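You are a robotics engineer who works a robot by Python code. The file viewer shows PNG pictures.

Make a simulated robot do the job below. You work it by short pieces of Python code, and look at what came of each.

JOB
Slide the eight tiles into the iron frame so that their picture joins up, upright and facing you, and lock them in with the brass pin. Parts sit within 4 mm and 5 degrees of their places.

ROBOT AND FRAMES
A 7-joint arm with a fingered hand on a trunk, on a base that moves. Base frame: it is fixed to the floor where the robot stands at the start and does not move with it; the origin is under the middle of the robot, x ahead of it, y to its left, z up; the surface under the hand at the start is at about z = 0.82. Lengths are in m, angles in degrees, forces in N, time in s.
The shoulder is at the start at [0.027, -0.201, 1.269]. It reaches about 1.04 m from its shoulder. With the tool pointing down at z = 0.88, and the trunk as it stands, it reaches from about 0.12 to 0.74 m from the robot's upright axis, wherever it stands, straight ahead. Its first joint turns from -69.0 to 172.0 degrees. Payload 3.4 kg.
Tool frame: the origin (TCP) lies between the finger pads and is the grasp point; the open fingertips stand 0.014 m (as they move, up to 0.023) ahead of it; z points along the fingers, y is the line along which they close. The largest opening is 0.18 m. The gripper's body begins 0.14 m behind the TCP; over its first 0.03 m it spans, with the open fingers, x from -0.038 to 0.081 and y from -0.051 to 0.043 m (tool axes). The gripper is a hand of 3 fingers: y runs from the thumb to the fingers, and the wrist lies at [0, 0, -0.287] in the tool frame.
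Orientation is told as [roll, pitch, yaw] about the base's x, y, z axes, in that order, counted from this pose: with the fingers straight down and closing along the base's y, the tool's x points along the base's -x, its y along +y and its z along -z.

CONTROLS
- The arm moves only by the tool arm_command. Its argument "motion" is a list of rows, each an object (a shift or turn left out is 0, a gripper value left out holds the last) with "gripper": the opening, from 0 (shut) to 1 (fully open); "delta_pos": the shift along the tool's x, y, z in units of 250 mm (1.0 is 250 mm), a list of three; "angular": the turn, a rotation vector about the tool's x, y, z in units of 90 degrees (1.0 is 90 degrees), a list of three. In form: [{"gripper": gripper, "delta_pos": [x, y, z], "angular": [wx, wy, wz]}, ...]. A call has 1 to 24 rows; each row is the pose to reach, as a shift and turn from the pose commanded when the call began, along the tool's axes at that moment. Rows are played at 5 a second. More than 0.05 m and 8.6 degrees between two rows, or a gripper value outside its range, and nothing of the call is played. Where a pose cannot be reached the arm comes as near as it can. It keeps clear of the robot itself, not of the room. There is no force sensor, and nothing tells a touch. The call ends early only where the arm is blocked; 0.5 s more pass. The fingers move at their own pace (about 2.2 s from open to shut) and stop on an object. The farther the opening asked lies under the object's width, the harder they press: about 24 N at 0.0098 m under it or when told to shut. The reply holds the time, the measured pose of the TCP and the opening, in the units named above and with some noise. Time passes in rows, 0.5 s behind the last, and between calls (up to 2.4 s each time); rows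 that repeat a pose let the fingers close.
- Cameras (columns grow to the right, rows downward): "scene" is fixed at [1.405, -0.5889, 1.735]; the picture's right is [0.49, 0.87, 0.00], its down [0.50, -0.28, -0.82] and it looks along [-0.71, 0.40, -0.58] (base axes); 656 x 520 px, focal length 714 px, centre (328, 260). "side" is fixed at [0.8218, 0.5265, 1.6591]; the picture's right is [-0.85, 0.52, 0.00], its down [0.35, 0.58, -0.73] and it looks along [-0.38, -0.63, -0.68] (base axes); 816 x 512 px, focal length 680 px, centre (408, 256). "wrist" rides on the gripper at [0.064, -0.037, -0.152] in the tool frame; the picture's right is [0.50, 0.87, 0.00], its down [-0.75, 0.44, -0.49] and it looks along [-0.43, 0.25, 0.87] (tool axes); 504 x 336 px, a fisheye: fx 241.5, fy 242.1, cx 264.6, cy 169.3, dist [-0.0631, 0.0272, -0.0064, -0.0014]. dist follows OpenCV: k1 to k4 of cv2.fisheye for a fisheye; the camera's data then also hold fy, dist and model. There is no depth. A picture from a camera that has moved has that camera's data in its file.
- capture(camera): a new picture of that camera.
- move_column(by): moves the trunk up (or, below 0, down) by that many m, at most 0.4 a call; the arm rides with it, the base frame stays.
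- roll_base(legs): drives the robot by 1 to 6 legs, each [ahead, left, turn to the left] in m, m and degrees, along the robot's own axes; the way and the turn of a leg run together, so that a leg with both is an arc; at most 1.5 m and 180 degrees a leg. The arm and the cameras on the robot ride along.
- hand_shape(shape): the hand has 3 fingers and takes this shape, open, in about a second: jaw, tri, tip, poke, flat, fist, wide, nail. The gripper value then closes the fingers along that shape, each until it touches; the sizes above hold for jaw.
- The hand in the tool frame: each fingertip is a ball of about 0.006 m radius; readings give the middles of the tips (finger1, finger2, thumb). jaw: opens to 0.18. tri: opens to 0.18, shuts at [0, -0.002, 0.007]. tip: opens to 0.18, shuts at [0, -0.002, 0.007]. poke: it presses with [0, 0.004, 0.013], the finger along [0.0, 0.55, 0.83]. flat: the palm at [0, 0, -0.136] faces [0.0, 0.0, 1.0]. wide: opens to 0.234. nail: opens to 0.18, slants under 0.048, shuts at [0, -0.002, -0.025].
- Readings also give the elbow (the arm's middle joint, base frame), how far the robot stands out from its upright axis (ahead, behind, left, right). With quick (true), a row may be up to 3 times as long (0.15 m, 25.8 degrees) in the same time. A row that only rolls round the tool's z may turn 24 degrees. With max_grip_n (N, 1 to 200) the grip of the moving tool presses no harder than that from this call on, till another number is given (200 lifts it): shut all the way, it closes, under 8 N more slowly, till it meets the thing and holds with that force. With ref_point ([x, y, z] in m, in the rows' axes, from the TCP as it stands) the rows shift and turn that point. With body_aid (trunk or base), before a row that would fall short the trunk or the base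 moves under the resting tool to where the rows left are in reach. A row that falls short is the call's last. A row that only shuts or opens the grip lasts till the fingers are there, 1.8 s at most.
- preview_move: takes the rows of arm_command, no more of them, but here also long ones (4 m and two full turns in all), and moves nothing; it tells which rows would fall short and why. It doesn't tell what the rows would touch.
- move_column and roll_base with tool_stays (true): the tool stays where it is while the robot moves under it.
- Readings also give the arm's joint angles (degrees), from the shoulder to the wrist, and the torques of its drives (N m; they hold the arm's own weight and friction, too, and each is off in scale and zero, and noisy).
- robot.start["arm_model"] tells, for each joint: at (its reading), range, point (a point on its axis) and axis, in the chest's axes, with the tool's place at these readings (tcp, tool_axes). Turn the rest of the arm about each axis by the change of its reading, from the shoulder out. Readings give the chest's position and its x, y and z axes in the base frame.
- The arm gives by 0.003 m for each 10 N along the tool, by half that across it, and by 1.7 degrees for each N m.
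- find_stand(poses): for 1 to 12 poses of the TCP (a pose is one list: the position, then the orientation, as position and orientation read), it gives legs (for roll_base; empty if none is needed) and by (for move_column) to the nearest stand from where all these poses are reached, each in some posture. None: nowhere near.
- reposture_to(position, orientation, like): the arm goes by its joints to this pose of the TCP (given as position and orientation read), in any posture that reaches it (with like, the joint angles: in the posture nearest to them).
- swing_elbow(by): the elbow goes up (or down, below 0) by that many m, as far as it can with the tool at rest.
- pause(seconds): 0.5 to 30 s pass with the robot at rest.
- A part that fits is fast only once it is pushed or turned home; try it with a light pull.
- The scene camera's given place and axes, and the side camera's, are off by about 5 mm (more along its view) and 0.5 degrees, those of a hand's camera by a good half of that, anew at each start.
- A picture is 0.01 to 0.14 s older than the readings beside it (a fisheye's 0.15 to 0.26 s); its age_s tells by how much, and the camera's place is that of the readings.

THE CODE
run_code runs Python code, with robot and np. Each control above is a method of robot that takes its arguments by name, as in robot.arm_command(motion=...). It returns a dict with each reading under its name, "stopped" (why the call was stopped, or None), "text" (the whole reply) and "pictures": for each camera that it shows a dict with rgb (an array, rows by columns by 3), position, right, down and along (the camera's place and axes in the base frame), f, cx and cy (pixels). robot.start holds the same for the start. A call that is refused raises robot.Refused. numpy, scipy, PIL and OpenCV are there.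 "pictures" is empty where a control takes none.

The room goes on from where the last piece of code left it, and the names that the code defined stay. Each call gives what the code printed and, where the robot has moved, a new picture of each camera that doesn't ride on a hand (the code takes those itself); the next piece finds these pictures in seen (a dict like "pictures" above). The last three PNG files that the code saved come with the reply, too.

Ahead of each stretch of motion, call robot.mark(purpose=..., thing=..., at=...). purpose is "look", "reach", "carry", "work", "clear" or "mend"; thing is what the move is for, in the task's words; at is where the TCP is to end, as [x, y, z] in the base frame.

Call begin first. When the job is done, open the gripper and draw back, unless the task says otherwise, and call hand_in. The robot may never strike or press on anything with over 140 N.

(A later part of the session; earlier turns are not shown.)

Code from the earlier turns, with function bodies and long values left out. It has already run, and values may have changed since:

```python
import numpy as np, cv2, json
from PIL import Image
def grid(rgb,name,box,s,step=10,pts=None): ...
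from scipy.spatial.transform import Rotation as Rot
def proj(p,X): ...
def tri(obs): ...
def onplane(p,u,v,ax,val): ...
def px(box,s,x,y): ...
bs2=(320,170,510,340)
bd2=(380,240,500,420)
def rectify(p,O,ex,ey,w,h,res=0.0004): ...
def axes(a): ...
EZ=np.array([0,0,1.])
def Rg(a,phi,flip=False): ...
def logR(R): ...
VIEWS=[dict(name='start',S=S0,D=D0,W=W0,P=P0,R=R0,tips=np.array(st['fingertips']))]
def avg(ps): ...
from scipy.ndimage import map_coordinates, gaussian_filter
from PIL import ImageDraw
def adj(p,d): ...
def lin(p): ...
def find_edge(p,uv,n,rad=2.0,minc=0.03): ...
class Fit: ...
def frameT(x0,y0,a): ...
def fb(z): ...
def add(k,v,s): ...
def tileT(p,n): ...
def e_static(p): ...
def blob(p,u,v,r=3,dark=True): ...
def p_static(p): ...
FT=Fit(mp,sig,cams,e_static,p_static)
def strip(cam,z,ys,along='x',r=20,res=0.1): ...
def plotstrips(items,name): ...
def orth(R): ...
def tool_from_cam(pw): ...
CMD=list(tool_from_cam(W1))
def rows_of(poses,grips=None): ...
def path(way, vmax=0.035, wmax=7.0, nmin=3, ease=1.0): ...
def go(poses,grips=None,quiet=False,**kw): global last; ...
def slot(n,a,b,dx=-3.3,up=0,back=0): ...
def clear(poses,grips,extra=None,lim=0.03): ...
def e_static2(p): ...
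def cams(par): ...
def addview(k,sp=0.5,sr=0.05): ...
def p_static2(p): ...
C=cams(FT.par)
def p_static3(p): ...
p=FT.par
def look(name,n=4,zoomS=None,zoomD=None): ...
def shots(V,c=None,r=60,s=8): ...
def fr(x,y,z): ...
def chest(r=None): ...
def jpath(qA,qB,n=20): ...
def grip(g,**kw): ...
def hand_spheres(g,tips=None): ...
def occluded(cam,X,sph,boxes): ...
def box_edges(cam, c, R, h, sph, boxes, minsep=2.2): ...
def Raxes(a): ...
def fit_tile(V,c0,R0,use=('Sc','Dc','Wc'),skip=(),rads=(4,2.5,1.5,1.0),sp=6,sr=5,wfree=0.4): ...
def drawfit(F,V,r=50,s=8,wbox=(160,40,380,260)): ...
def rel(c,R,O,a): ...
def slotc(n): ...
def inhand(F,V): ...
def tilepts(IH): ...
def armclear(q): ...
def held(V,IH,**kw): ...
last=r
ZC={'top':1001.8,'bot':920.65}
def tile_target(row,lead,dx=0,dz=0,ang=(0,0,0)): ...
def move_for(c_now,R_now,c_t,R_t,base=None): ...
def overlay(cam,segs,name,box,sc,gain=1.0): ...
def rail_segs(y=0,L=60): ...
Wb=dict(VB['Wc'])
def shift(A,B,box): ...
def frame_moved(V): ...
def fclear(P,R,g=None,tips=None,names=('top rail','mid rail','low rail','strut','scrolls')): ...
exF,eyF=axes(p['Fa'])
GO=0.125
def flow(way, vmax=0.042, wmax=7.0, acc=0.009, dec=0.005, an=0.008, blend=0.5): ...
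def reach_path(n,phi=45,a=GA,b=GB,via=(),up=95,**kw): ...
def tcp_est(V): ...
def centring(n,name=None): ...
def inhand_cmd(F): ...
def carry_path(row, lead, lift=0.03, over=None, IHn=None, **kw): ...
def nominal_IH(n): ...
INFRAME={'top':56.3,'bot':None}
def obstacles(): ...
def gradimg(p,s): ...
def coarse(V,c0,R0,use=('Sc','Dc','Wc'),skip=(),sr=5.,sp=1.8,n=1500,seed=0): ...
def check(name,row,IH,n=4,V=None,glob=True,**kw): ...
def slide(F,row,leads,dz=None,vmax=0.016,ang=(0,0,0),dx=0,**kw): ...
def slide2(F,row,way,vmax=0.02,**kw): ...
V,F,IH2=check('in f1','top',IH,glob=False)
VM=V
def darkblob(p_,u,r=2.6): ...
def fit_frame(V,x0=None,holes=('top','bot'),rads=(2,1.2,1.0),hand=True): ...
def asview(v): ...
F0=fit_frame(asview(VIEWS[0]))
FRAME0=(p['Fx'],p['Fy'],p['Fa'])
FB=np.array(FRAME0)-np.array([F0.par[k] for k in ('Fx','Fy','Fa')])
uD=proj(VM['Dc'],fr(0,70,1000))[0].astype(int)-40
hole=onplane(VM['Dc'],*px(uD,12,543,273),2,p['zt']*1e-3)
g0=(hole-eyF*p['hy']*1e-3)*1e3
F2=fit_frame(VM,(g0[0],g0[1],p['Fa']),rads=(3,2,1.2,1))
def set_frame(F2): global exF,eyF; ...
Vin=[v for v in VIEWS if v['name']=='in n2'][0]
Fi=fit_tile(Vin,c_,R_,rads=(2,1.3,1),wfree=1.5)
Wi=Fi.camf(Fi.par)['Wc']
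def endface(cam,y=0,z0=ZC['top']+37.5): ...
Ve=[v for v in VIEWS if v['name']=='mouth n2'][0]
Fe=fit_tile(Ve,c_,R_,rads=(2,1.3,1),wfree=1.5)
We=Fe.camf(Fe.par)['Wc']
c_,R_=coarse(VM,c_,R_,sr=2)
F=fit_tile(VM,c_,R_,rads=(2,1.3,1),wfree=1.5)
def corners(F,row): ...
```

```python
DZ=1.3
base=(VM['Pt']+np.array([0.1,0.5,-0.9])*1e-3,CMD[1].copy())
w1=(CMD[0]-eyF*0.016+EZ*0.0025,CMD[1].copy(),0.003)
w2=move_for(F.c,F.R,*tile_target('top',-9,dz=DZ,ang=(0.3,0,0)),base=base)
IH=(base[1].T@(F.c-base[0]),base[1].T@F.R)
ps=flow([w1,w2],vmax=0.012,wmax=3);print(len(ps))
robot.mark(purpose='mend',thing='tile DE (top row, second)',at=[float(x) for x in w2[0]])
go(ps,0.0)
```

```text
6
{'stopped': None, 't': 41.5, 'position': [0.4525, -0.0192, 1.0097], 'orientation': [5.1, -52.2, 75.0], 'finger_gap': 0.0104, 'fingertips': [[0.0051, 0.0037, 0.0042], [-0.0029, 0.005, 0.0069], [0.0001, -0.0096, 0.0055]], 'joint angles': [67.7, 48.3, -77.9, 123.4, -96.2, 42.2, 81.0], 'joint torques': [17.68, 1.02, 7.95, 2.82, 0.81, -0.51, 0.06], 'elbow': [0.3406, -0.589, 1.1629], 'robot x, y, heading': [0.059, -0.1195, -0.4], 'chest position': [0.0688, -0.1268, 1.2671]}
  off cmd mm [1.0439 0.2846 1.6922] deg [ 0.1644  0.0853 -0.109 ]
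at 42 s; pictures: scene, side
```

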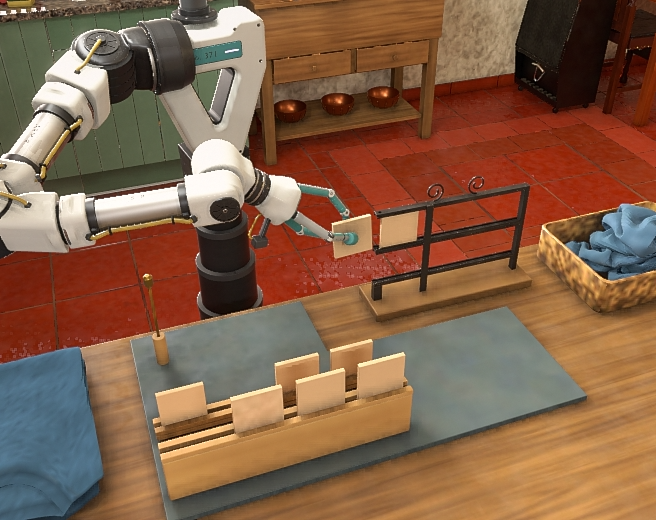

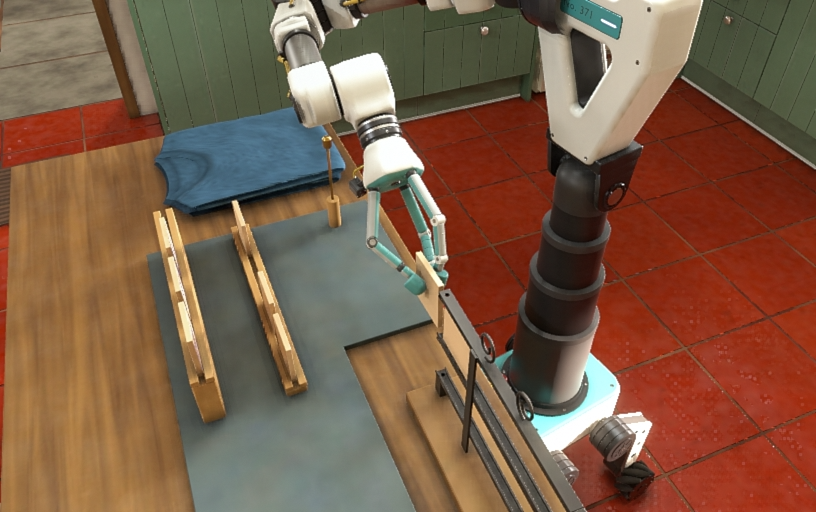

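```python
def upd_frame(V,apply=True):
    p=FT.par;F2=fit_frame(V);new=np.array([F2.par[k] for k in ('Fx','Fy','Fa')])+FB;old=np.array([p['Fx'],p['Fy'],p['Fa']])
    d=Raxes(p['Fa'])[:2,:2].T@(new-old)[:2];print('frame moved x,y',d.round(2),'yaw',round(new[2]-old[2],2),'cost',round(F2.cost,1),'| from start',(new-FRAME0).round(1))
    if apply and (np.abs(d).max()>0.35 or abs(new[2]-old[2])>0.12): set_frame(F2);print('frame updated')
    return F2
V=look('redo f1',6);upd_frame(V)
V,F,IH2=check('','top',IH,V=V);corners(F,'top');drawfit(F,V)
```

```text
cam-tool off cmd [-0.7122 -1.1256  1.39  ] [ 0.2045  0.0186 -0.0756]
frame moved x,y [-0.01 -0.07] yaw 0.01 cost 25.3 | from start [14.4 71.4 -0.2]
coarse [-62.0, -62.0, -62.0, -61.9, -61.9, -61.9, -61.8, -61.6]
x=0.27(0.12) y=0.12(0.14) z=0.80(0.17) rx=0.28(0.18) ry=0.92(0.11) rz=-0.70(0.12) w0=0.33(0.14) w1=0.34(0.72) w2=0.90(0.21) cost 64.0
tile x,lead,z [ 0.25 -8.    1.9 ] ang [ 3.73  0.07 -0.08] | in hand [-2.6 -3.  10.1] slip [-1.1 -0.2  0.4] [ 3.43  0.07 -0.09]
lead bottom [ 0.26 -5.64  4.42]
lead top [  0.35 -10.52   4.26]
at 42 s; pictures: s0.png, w0.png
```

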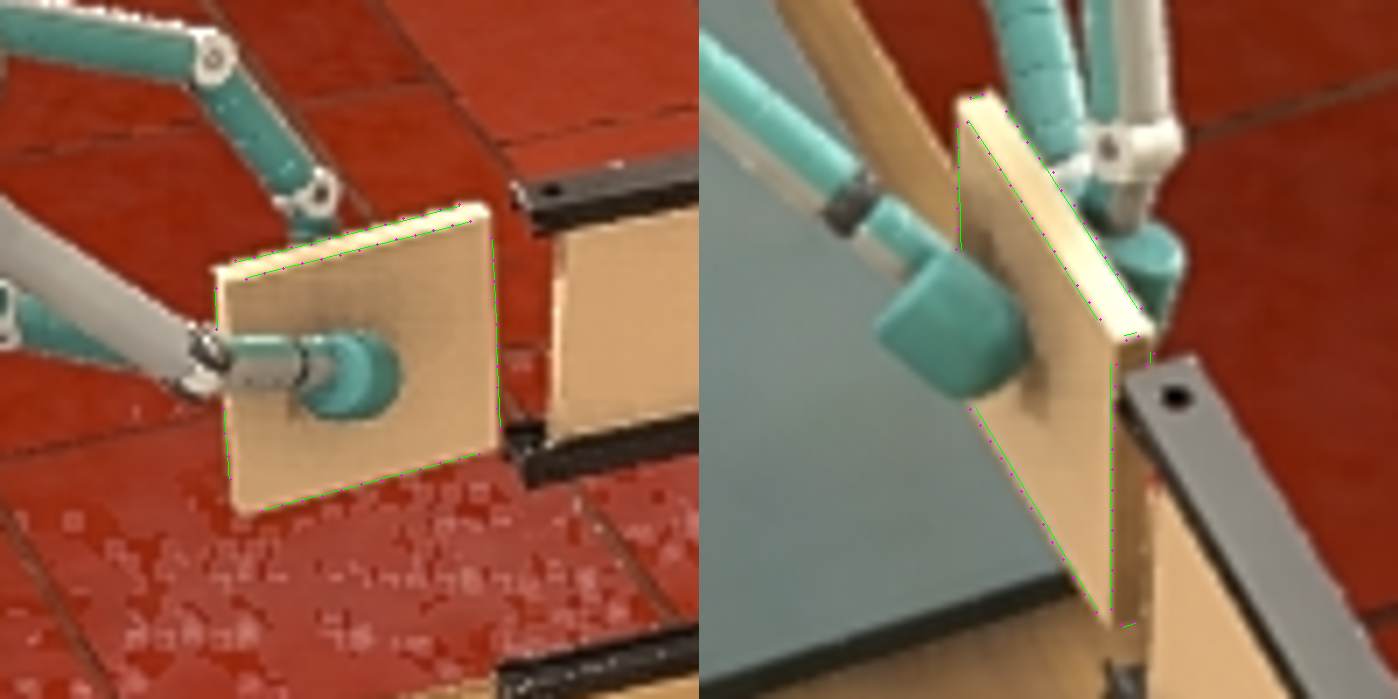

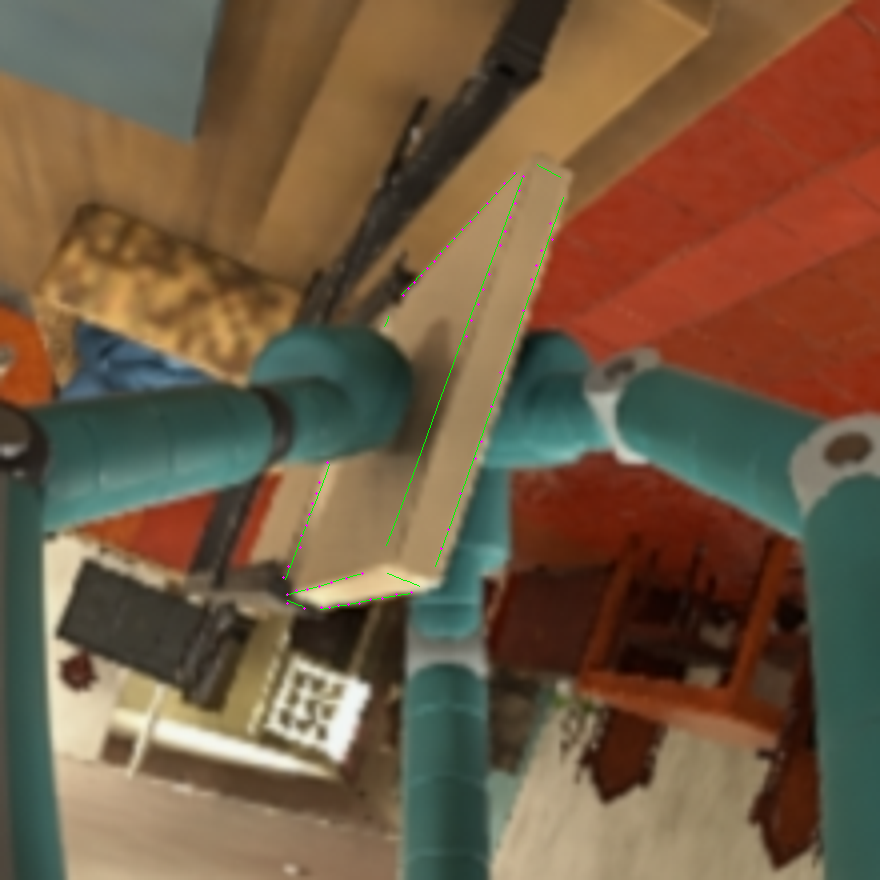

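```python
for use in (('Sc','Dc'),('Sc','Dc','Wc')):
    Fx_=fit_tile(V,F.c,F.R,use=use,rads=(3,2.5,1.5,1.0),wfree=1.5);Fx_.report();print(use,rel(Fx_.c,Fx_.R,fr(0,-37.5,ZC['top']),p['Fa']));corners(Fx_,'top')
drawfit(Fx_,V)
```

```text
x=0.22(0.11) y=-0.03(0.14) z=0.01(0.17) rx=-0.77(0.22) ry=-0.69(0.15) rz=0.93(0.16) w0=0.00(1.50) w1=0.00(1.50) w2=0.00(1.50) cost 10.7
('Sc', 'Dc') (array([ 0.4649, -8.0385,  1.9107]), array([ 2.9633, -0.6495,  0.8243]))
lead bottom [ 0.33 -6.15  3.9 ]
lead top [ -0.5  -10.03   3.79]
x=0.09(0.11) y=-0.08(0.14) z=-0.09(0.17) rx=0.38(0.15) ry=-0.53(0.10) rz=-0.11(0.13) w0=1.15(0.15) w1=1.86(0.42) w2=1.55(0.21) cost 88.2
('Sc', 'Dc', 'Wc') (array([ 0.3395, -8.0738,  1.8041]), array([ 4.1125, -0.4589, -0.2088]))
lead bottom [ 0.77 -5.48  4.59]
lead top [  0.16 -10.86   4.4 ]
at 42 s; pictures: s0.png, w0.png
```

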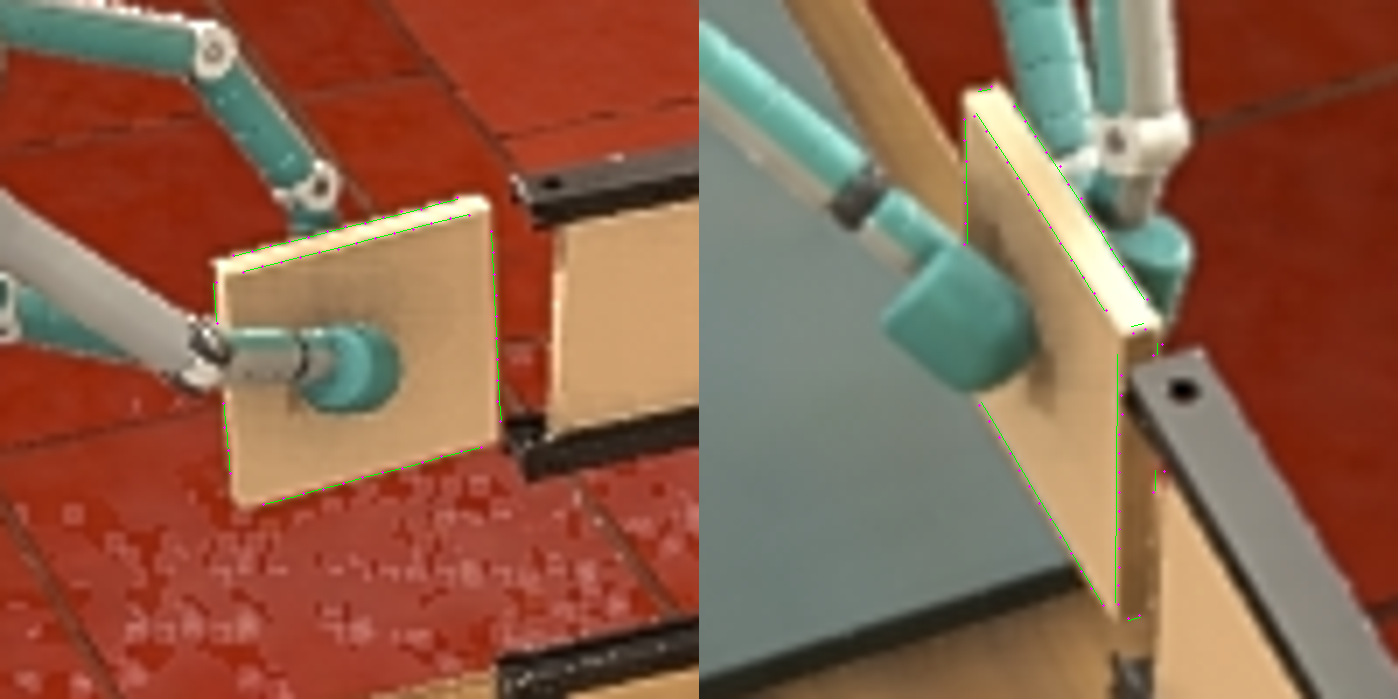

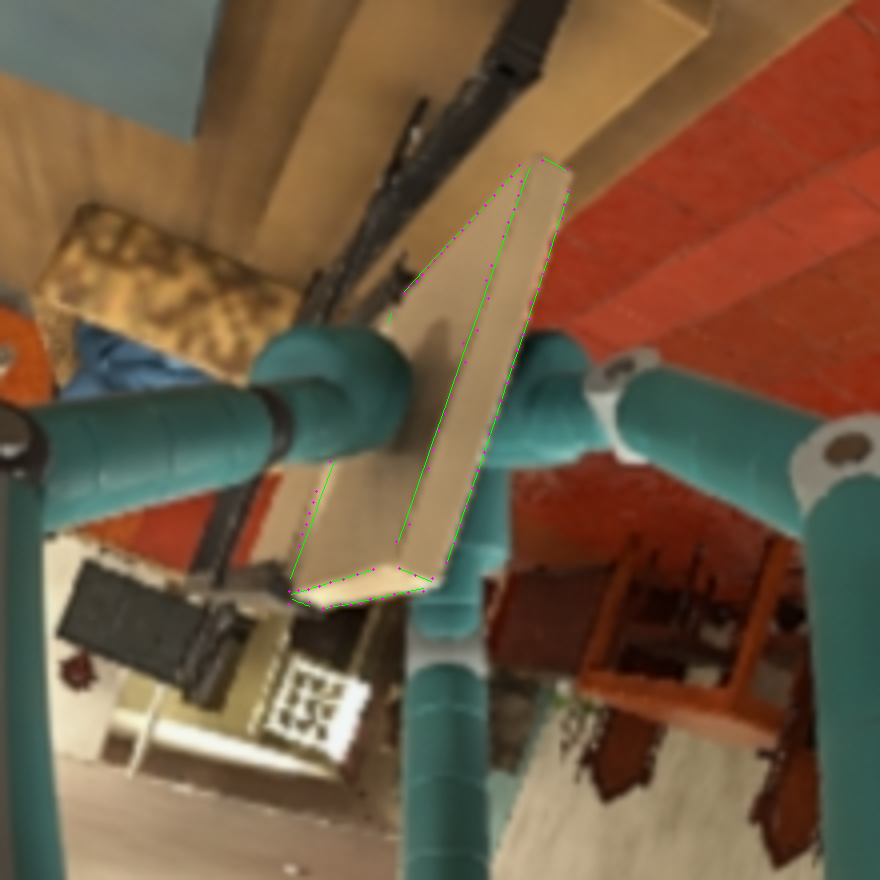

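```python
FX=('Sc','Dc')
F=fit_tile(V,Fx_.c,Fx_.R,use=FX,rads=(2,1.3,1.0));IH=inhand_cmd(F)
def wp(lead,zl=1.2,rx=0.,dx=0.,ry=0.): return (lead,dx,zl-37.5*np.sin(np.radians(rx)),(rx,ry,0))
ps=slide2(F,'top',[wp(-7,1.3,1.5),wp(5,1.2,1.5)],vmax=0.006);print(len(ps))
go(ps,0.0)
```

```text
3
{'stopped': None, 't': 42.7, 'position': [0.4536, -0.0053, 1.0079], 'orientation': [5.9, -50.6, 73.8], 'finger_gap': 0.0104, 'fingertips': [[0.0051, 0.0037, 0.0042], [-0.0029, 0.005, 0.0069], [0.0001, -0.0096, 0.0055]], 'joint angles': [69.1, 44.8, -78.1, 122.4, -98.8, 44.6, 86.1], 'joint torques': [19.13, 0.38, 8.36, 2.67, 0.83, -0.5, 0.03], 'elbow': [0.3566, -0.5737, 1.1617], 'robot x, y, heading': [0.059, -0.1195, -0.4], 'chest position': [0.0688, -0.1266, 1.2671]}
  off cmd mm [0.3432 1.0996 1.3102] deg [0.0848 0.0846 0.1286]
at 43 s; pictures: scene, side
```

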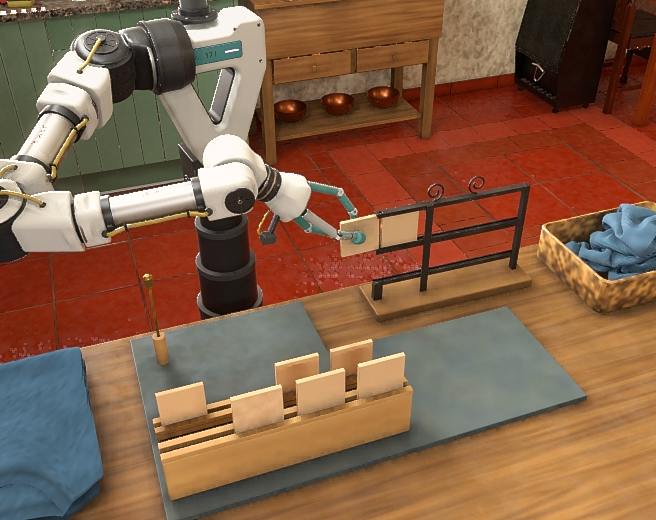

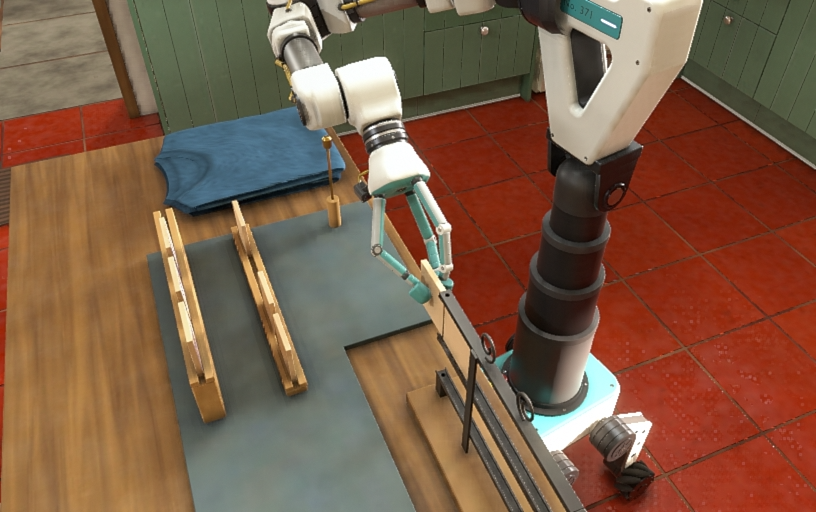

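```python
def chk(name,row,IH,glob=False,n=5):
    V=look(name,n);upd_frame(V);c,R=CMD[0]+CMD[1]@IH[0]+EZ*0,CMD[1]@IH[1]
    if glob: c,R=coarse(V,c,R)
    F=fit_tile(V,c,R,use=FX,rads=(2.0,1.3,1.0));IH2=inhand_cmd(F);t,a=rel(F.c,F.R,fr(0,-37.5,ZC[row]),FT.par['Fa'])
    print('cost',round(F.cost,1),'sd',[round(float(F.sd[k]),2) for k in ('x','y','z','rx','ry','rz')],'tile x,lead,z',t.round(2),'ang',a.round(2),'| in hand',(IH2[0]*1e3).round(1),'slip',(F.R.T@CMD[1]@(IH2[0]-IH[0])*1e3).round(1),np.degrees(logR(IH[1].T@IH2[1])).round(2))
    corners(F,row);return V,F,IH2
def draw2(F,V,r=45):
    ims=[]
    for k in FX:
        u=proj(V[k],F.c)[0].astype(int);F.draw(k,'s0.png',(u[0]-r,u[1]-r,u[0]+r,u[1]+r),700/(2*r));ims.append(np.array(Image.open('s0.png'))[:699,:699])
    Image.fromarray(np.hstack(ims)).save('s0.png')
V,F,IH2=chk('enter f1','top',IH);draw2(F,V)
```

```text
cam-tool off cmd [-0.2348  1.1478  2.031 ] [0.1274 0.0744 0.0752]
frame moved x,y [-0.02  0.66] yaw 0.01 cost 24.0 | from start [14.5 72.1 -0.2]
frame updated
cost 6.9 sd [0.11, 0.14, 0.18, 0.34, 0.16, 0.2] tile x,lead,z [-0.41  6.05 -0.28] ang [ 1.86 -0.36  0.18] | in hand [-3.3 -2.8 11.7] slip [-0.4  1.7 -0.6] [ 0.36 -0.36  0.18]
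lead bottom [-0.3   7.25  0.96]
lead top [-0.77  4.81  0.92]
at 43 s; pictures: s0.png
```

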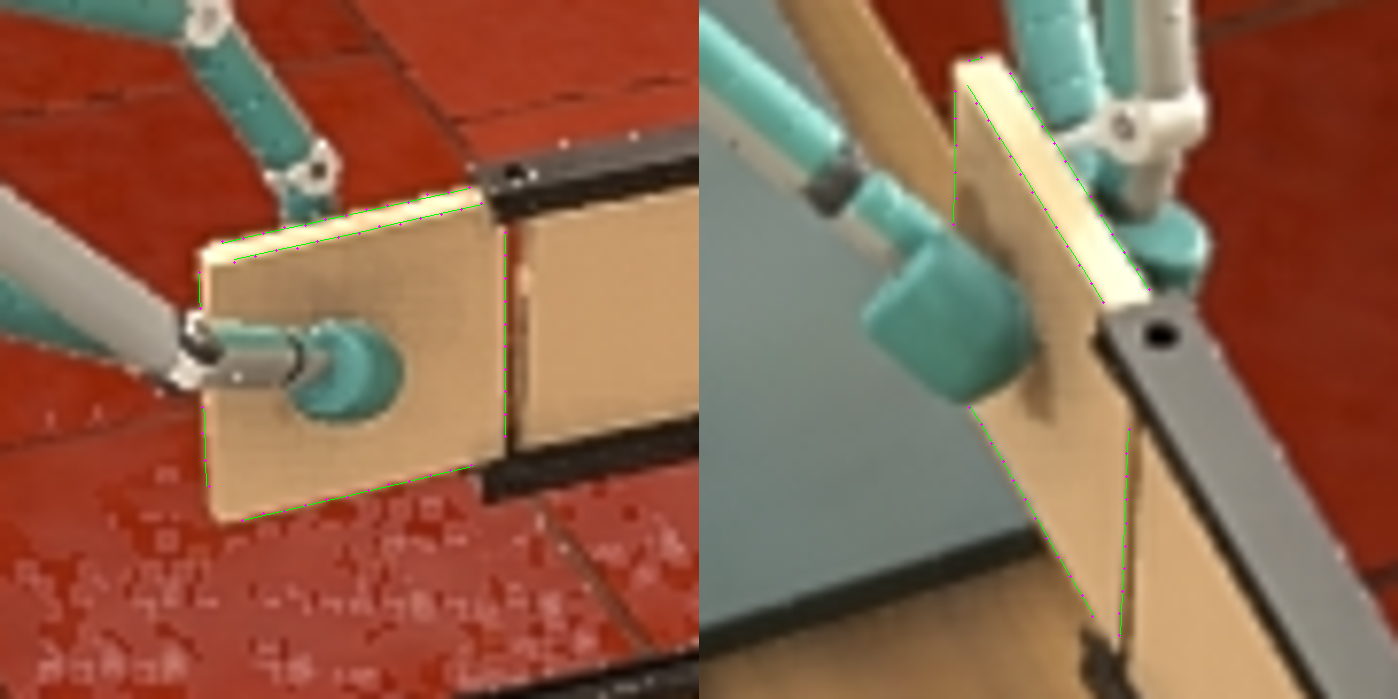

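```python
print('frame px shift',shift(VIEWS[-2]['S'],V['S'],(470,170,540,300)),shift(VIEWS[-2]['D'],V['D'],(440,365,540,500)))
IH=IH2
robot.mark(purpose='work',thing='tile DE (top row, second)',at=[float(x) for x in slide2(F,'top',[wp(83,0.6)])[-1][0]])
ps=slide2(F,'top',[wp(16,1.0,0.5),wp(28,0.8,0,-0.3,-0.7)],vmax=0.012);print(len(ps))
go(ps,0.0)
INFRAME['top']=103
V,F,IH2=chk('mid f1','top',IH);draw2(F,V)
```

```text
frame px shift (array([ 0.24, -0.07], dtype=float32), 0.982) (array([0.23, 0.25], dtype=float32), 0.987)
4
{'stopped': None, 't': 43.9, 'position': [0.4578, 0.0149, 1.0081], 'orientation': [5.1, -48.8, 74.0], 'finger_gap': 0.0104, 'fingertips': [[0.0051, 0.0037, 0.0042], [-0.0029, 0.005, 0.0069], [0.0001, -0.0096, 0.0055]], 'joint angles': [71.7, 40.4, -79.2, 120.7, -101.3, 46.9, 90.8], 'joint torques': [19.94, 0.5, 8.55, 1.85, 0.73, -0.67, -0.04], 'elbow': [0.3805, -0.5497, 1.1677], 'robot x, y, heading': [0.059, -0.1195, -0.4], 'chest position': [0.0687, -0.1263, 1.2676]}
  off cmd mm [ 0.5714 -0.469   0.0886] deg [ 0.1054  0.0885 -0.089 ]
cam-tool off cmd [ 0.473  -0.6989  0.5252] [ 0.1565  0.0508 -0.07  ]
frame moved x,y [ 0.04 -0.01] yaw -0.01 cost 24.6 | from start [14.6 72.1 -0.2]
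cost 17.8 sd [0.12, 0.16, 0.19, 0.4, 0.17, 0.21] tile x,lead,z [ 0.26 26.84  0.41] ang [-0.38  0.08  1.12] | in hand [-2.2 -3.4 11.1] slip [ 0.5 -1.2 -0.4] [-0.38  0.78  1.12]
lead bottom [-0.52 26.58  0.16]
lead top [-0.43 27.09  0.16]
at 44 s; pictures: scene, side, s0.png
```

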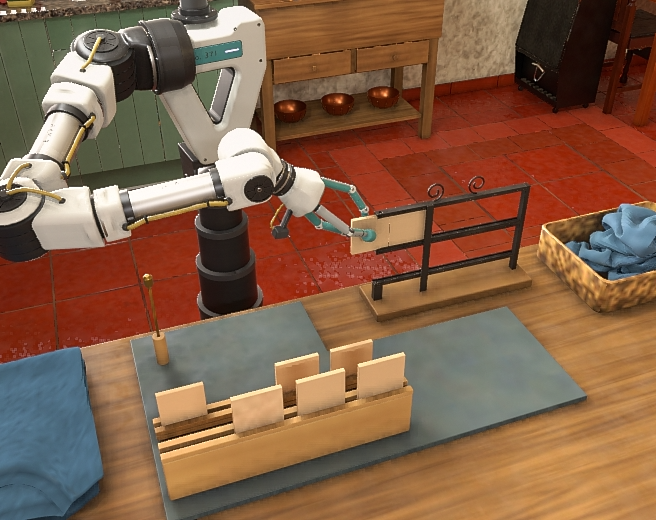

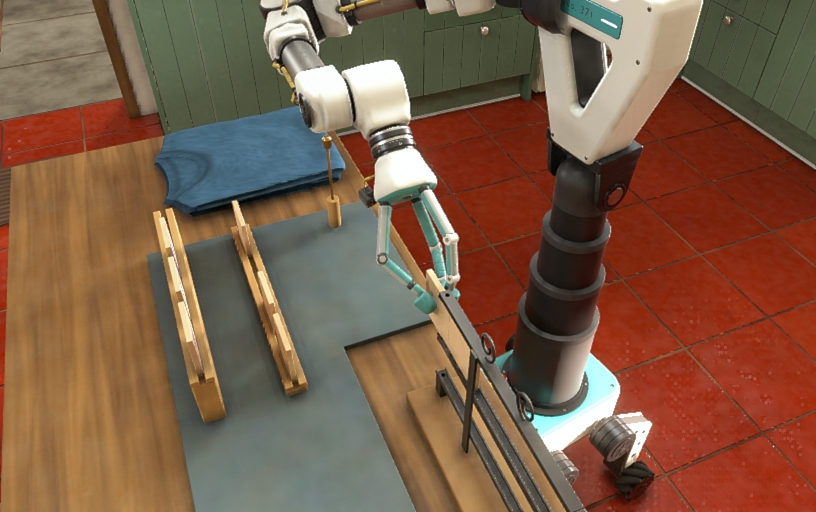

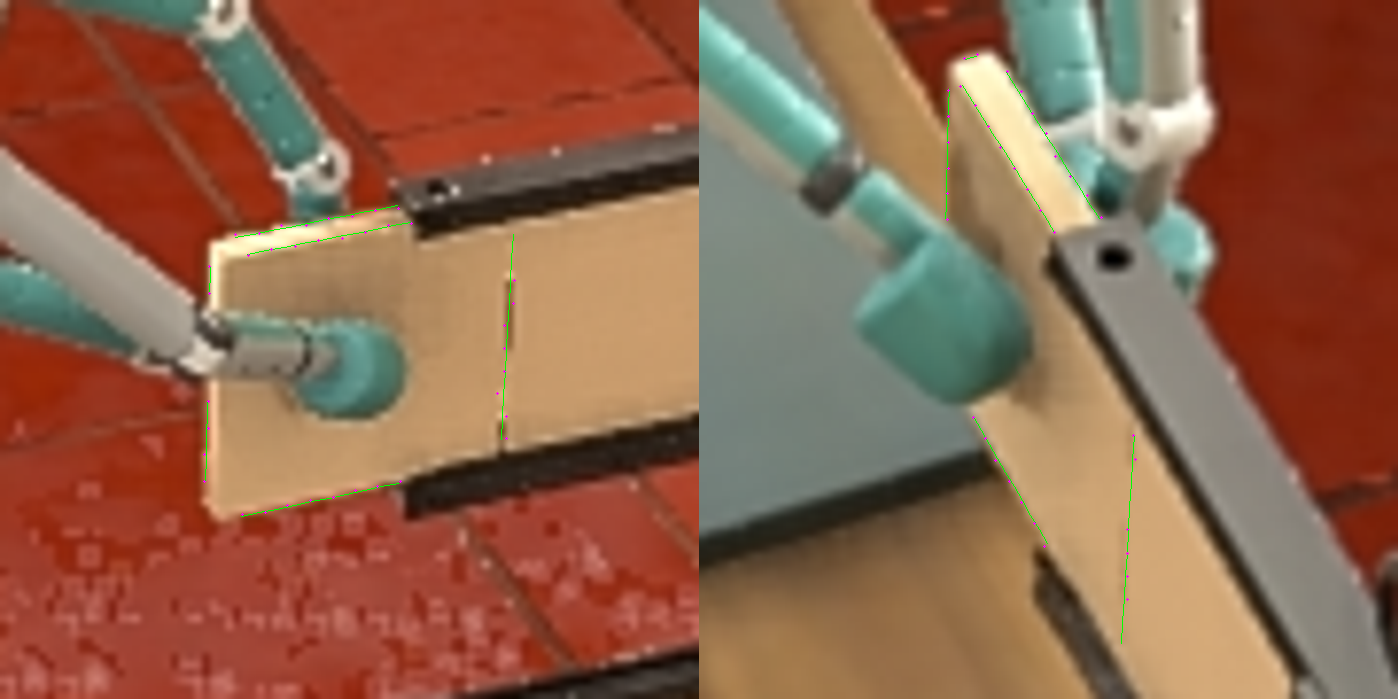

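```python
IH=IH2
F.R=F.R@Rot.from_rotvec(np.radians([0.2,-0.4,-0.6])).as_matrix()
ps=slide2(F,'top',[wp(40,0.5,0,-0.3,-0.8),wp(62,0.4,0,-0.3,-0.8)],vmax=0.016);print(len(ps))
go(ps,0.0)
INFRAME['top']=137
V,F,IH2=chk('mid2 f1','top',IH);draw2(F,V)
```

```text
5
{'stopped': None, 't': 45.4, 'position': [0.464, 0.0502, 1.0076], 'orientation': [4.6, -48.8, 73.9], 'finger_gap': 0.0104, 'fingertips': [[0.0051, 0.0037, 0.0042], [-0.0029, 0.005, 0.0069], [0.0001, -0.0096, 0.0055]], 'joint angles': [72.1, 34.4, -79.1, 118.1, -105.5, 48.4, 95.6], 'joint torques': [18.79, -1.11, 7.58, 2.68, 0.75, -0.24, -0.05], 'elbow': [0.4041, -0.5129, 1.1595], 'robot x, y, heading': [0.0591, -0.1195, -0.4], 'chest position': [0.0692, -0.1258, 1.2682]}
  off cmd mm [ 1.2056  0.0989 -0.3381] deg [-0.0804  0.2724 -0.0448]
cam-tool off cmd [-0.3334 -0.3951 -0.3121] [-0.1814  0.2722 -0.0531]
frame moved x,y [0.08 0.05] yaw -0.01 cost 26.4 | from start [14.6 72.1 -0.3]
cost 13.6 sd [0.14, 0.15, 0.26, 0.39, 0.33, 0.25] tile x,lead,z [-0.49 62.19  0.28] ang [ 1.41  0.19 -0.24] | in hand [-2.3 -3.2 11.3] slip [-0.2  0.2 -0.1] [ 1.62  0.58 -0.85]
lead bottom [-0.46 63.1   1.21]
lead top [-0.21 61.25  1.19]
at 45 s; pictures: scene, side, s0.png
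```

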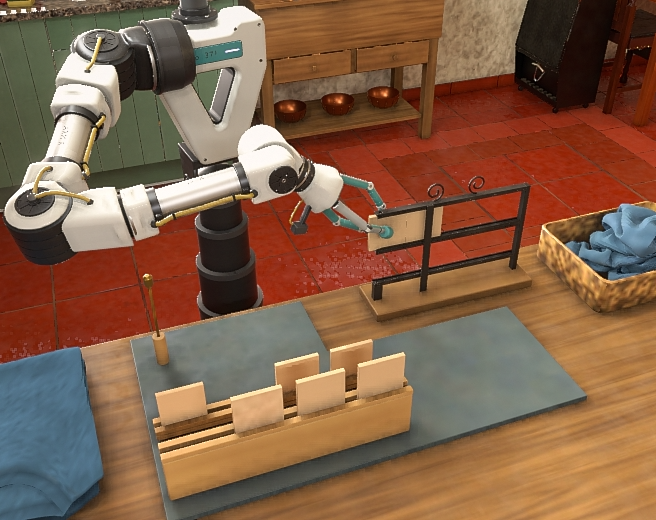

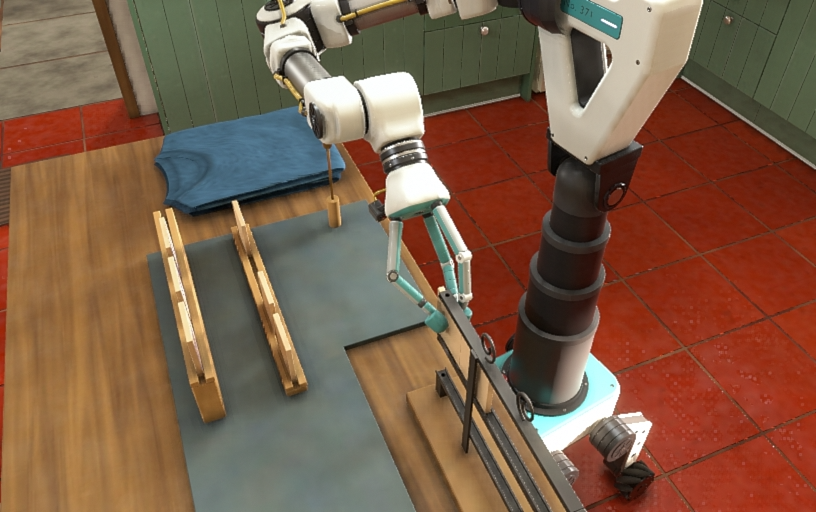

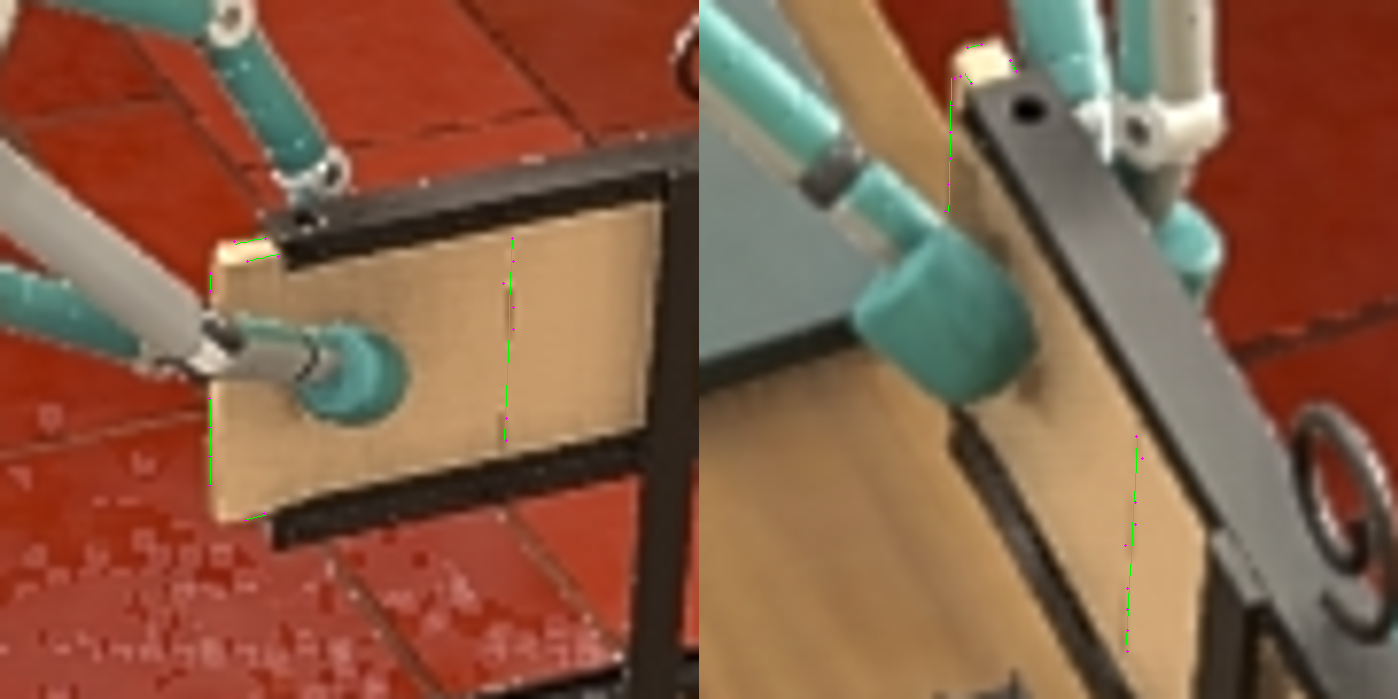

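```python
go(flow([(CMD[0]+eyF*0.025,CMD[1])],vmax=0.014),0.0,quiet=True)
print('off',Raxes(p['Fa']).T@(np.array(last['position'])-CMD[0])*1e3)
INFRAME['top']=162
robot.mark(purpose='clear',thing='tile DE (top row, second)',at=[float(x) for x in CMD[0]-eyF*0.075])
grip(GO,quiet=True)
go(flow([(CMD[0]-eyF*0.075,CMD[1])],vmax=0.03),GO)
```

```text
off [ 1.7775 -0.4947 -0.8381]
{'stopped': None, 't': 49.8, 'position': [0.4544, 0.0002, 1.0083], 'orientation': [4.6, -48.9, 73.9], 'finger_gap': 0.0232, 'fingertips': [[0.0154, 0.009, 0.0062], [-0.0155, 0.0094, 0.0071], [0.0001, -0.0171, 0.0061]], 'joint angles': [70.5, 42.7, -78.1, 122.5, -101.6, 47.2, 90.3], 'joint torques': [19.13, 0.9, 8.18, 2.7, 0.84, -0.26, -0.04], 'elbow': [0.372, -0.5624, 1.1662], 'robot x, y, heading': [0.059, -0.1195, -0.4], 'chest position': [0.0691, -0.1265, 1.2683]}
  off cmd mm [ 0.4944 -0.6975  0.3619] deg [ 0.0157  0.2447 -0.0446]
at 50 s; pictures: scene, side
```

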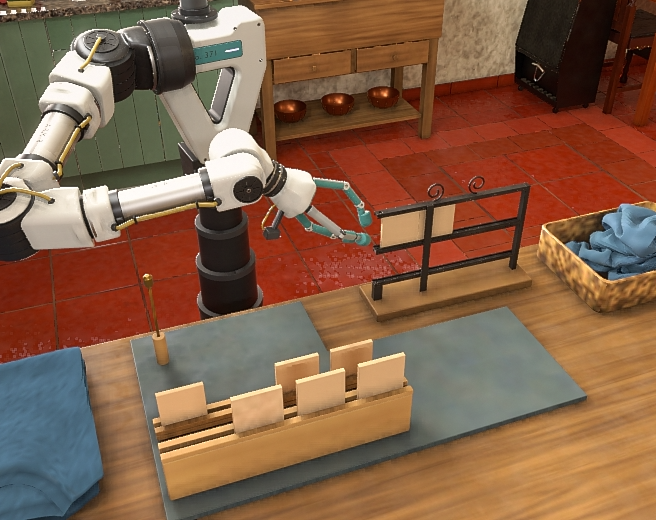

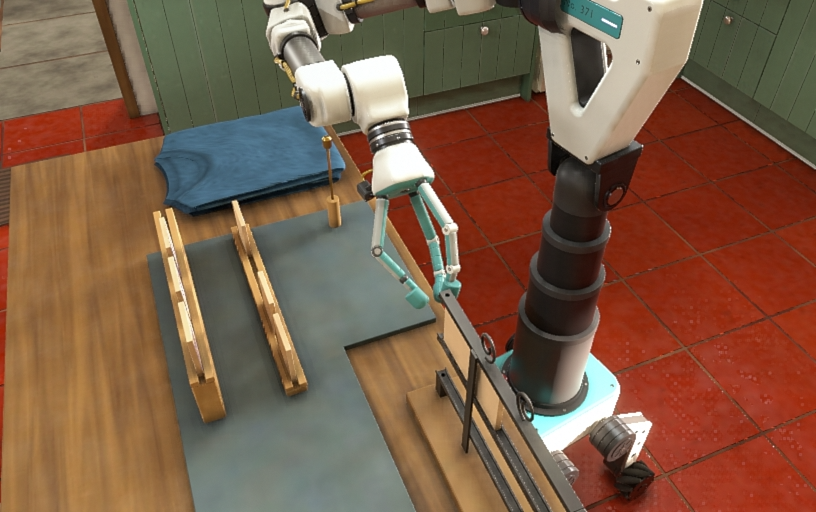

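```python
V=look('after f1');upd_frame(V)
def side_view(cam,x=7.2,y0=-30,y1=130,z0=825,z1=1060,res=0.25,name='r0.png'):
    im=rectify(cam,fr(x,y0,z1),eyF,-EZ,(y1-y0)*1e-3,(z1-z0)*1e-3,res=res*1e-3);im=Image.fromarray(im);d=ImageDraw.Draw(im)
    for t in range(int(z0//10+1)*10,int(z1),10): d.line([(0,(z1-t)/res),(10,(z1-t)/res)],fill=(0,255,0));d.text((12,(z1-t)/res-5),str(t),fill=(0,255,0))
    for t in range(int(y0//10+1)*10,int(y1),10): d.line([((t-y0)/res,0),((t-y0)/res,10)],fill=(0,255,0));d.text(((t-y0)/res-6,12),str(t),fill=(0,255,0))
    im.save(name)
side_view(V['Sc'],y1=200,z0=800)
uS=proj(V['Sc'],fr(0,0,860))[0].astype(int);uD=proj(V['Dc'],fr(0,0,860))[0].astype(int)
for k,o in {'base corner':[(C['S'],*px(bs2,6,133,920)),(C['D'],*px(bd2,7,75,810))],'leg foot':[(C['S'],*px(bs2,6,165,820)),(C['D'],*px(bd2,7,294,838))]}.items():
    CC=cams(FT.par);X,_=tri([(CC['S'],*o[0][1:]),(CC['D'],*o[1][1:])]);print(k,Raxes(FRAME0[2]).T@(X-frameT(*FRAME0)(0,0,0))*1e3)
```

```text
cam-tool off cmd [ 0.4379 -0.8582  0.65  ] [-0.0187  0.3067  0.0494]
frame moved x,y [-0.    0.02] yaw 0.0 cost 22.5 | from start [14.5 72.1 -0.2]
base corner [ 47.8643  -9.3309 840.474 ]
leg foot [  6.6031  16.9524 843.0106]
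at 50 s; pictures: r0.png
```

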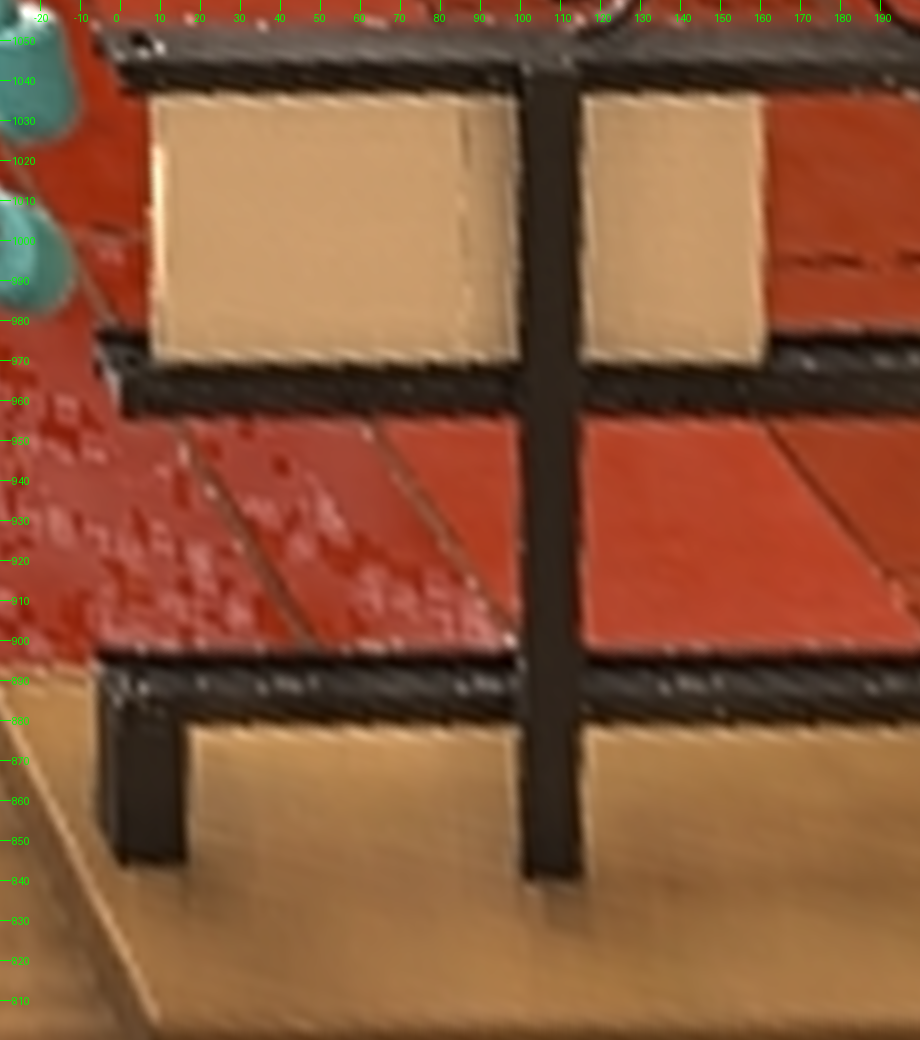

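```python
_obs1=obstacles
def obstacles():
    O=_obs1();p=FT.par;ex,ey=axes(p['Fa']);B=np.array([ex,ey,EZ])
    O['board']=(fr(0,0,0),B,np.array([-49,-10,800])*1e-3,np.array([49,340,843])*1e-3);return O
RL=Rg(p['Fa'],35,True);GL=fr(-4.2,10,881)
ps=flow([(fr(-4.2,-42,925),RL,(0.05,0.025)),(GL,RL)],vmax=0.03);clear(ps,0.18);print(robot.preview_move(motion=rows_of(ps+[(GL-eyF*0.07,RL)]))['text'])
robot.mark(purpose='mend',thing='iron frame (draw it back to its place)',at=[float(x) for x in GL])
go(ps,0.18)
```

```text
rows 10 clearance: {('top rail', 'finger'): (np.float64(9.1), 0), ('mid rail', 'finger'): (np.float64(6.3), 4), ('low rail', 'finger'): (np.float64(2.2), 9), ('board', 'finger'): (np.float64(9.3), 9), ('table', 'finger'): (np.float64(18.2), 9)}
every row is in reach
fingertips at the last pose, as now bent (base frame): [[0.439, -0.03, 0.867], [0.443, -0.006, 0.884], [0.467, -0.023, 0.875]]
{'stopped': None, 't': 52.3, 'position': [0.4621, 0.0469, 0.8803], 'orientation': [0.0, -34.9, 80.0], 'finger_gap': 0.0332, 'fingertips': [[0.02, 0.0121, 0.0069], [-0.0192, 0.0109, 0.0065], [0.0, -0.0212, 0.0064]], 'joint angles': [69.0, 26.9, -87.3, 109.2, -112.8, 54.8, 92.3], 'joint torques': [20.24, -1.08, 8.14, 3.47, 0.62, -0.28, -0.01], 'elbow': [0.4162, -0.4698, 1.1352], 'robot x, y, heading': [0.059, -0.1195, -0.4], 'chest position': [0.0689, -0.1245, 1.2696]}
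  off cmd mm [ 0.536  1.44  -0.7  ] deg [-0.0984  0.0176  0.2403]
at 52 s; pictures: scene, side
```

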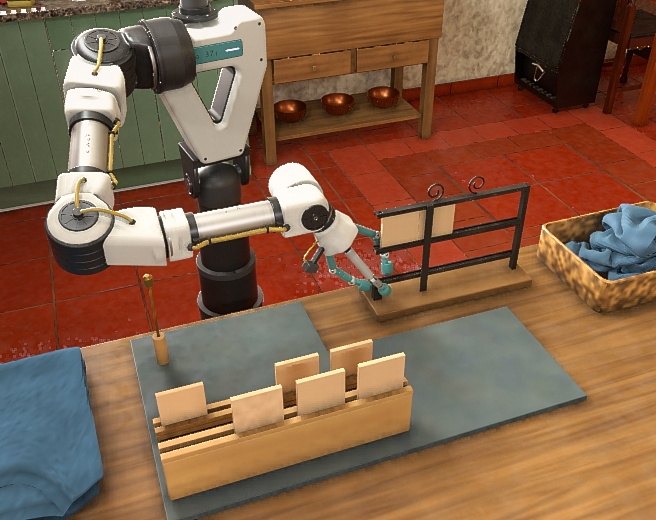

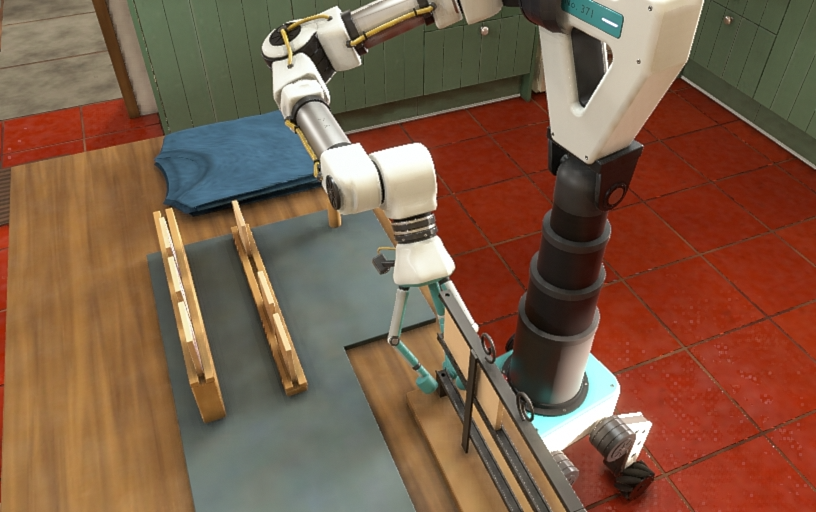

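```python
V=look('at leg');upd_frame(V,apply=False);shots(V,r=45,s=10)
```

```text
cam-tool off cmd [1.2682 0.7995 1.0057] [-0.0368  0.0024  0.228 ]
frame moved x,y [ 0.15 -0.19] yaw -0.03 cost 24.2 | from start [14.6 71.9 -0.3]
at 52 s; pictures: s0.png, d0.png, w0.png
```

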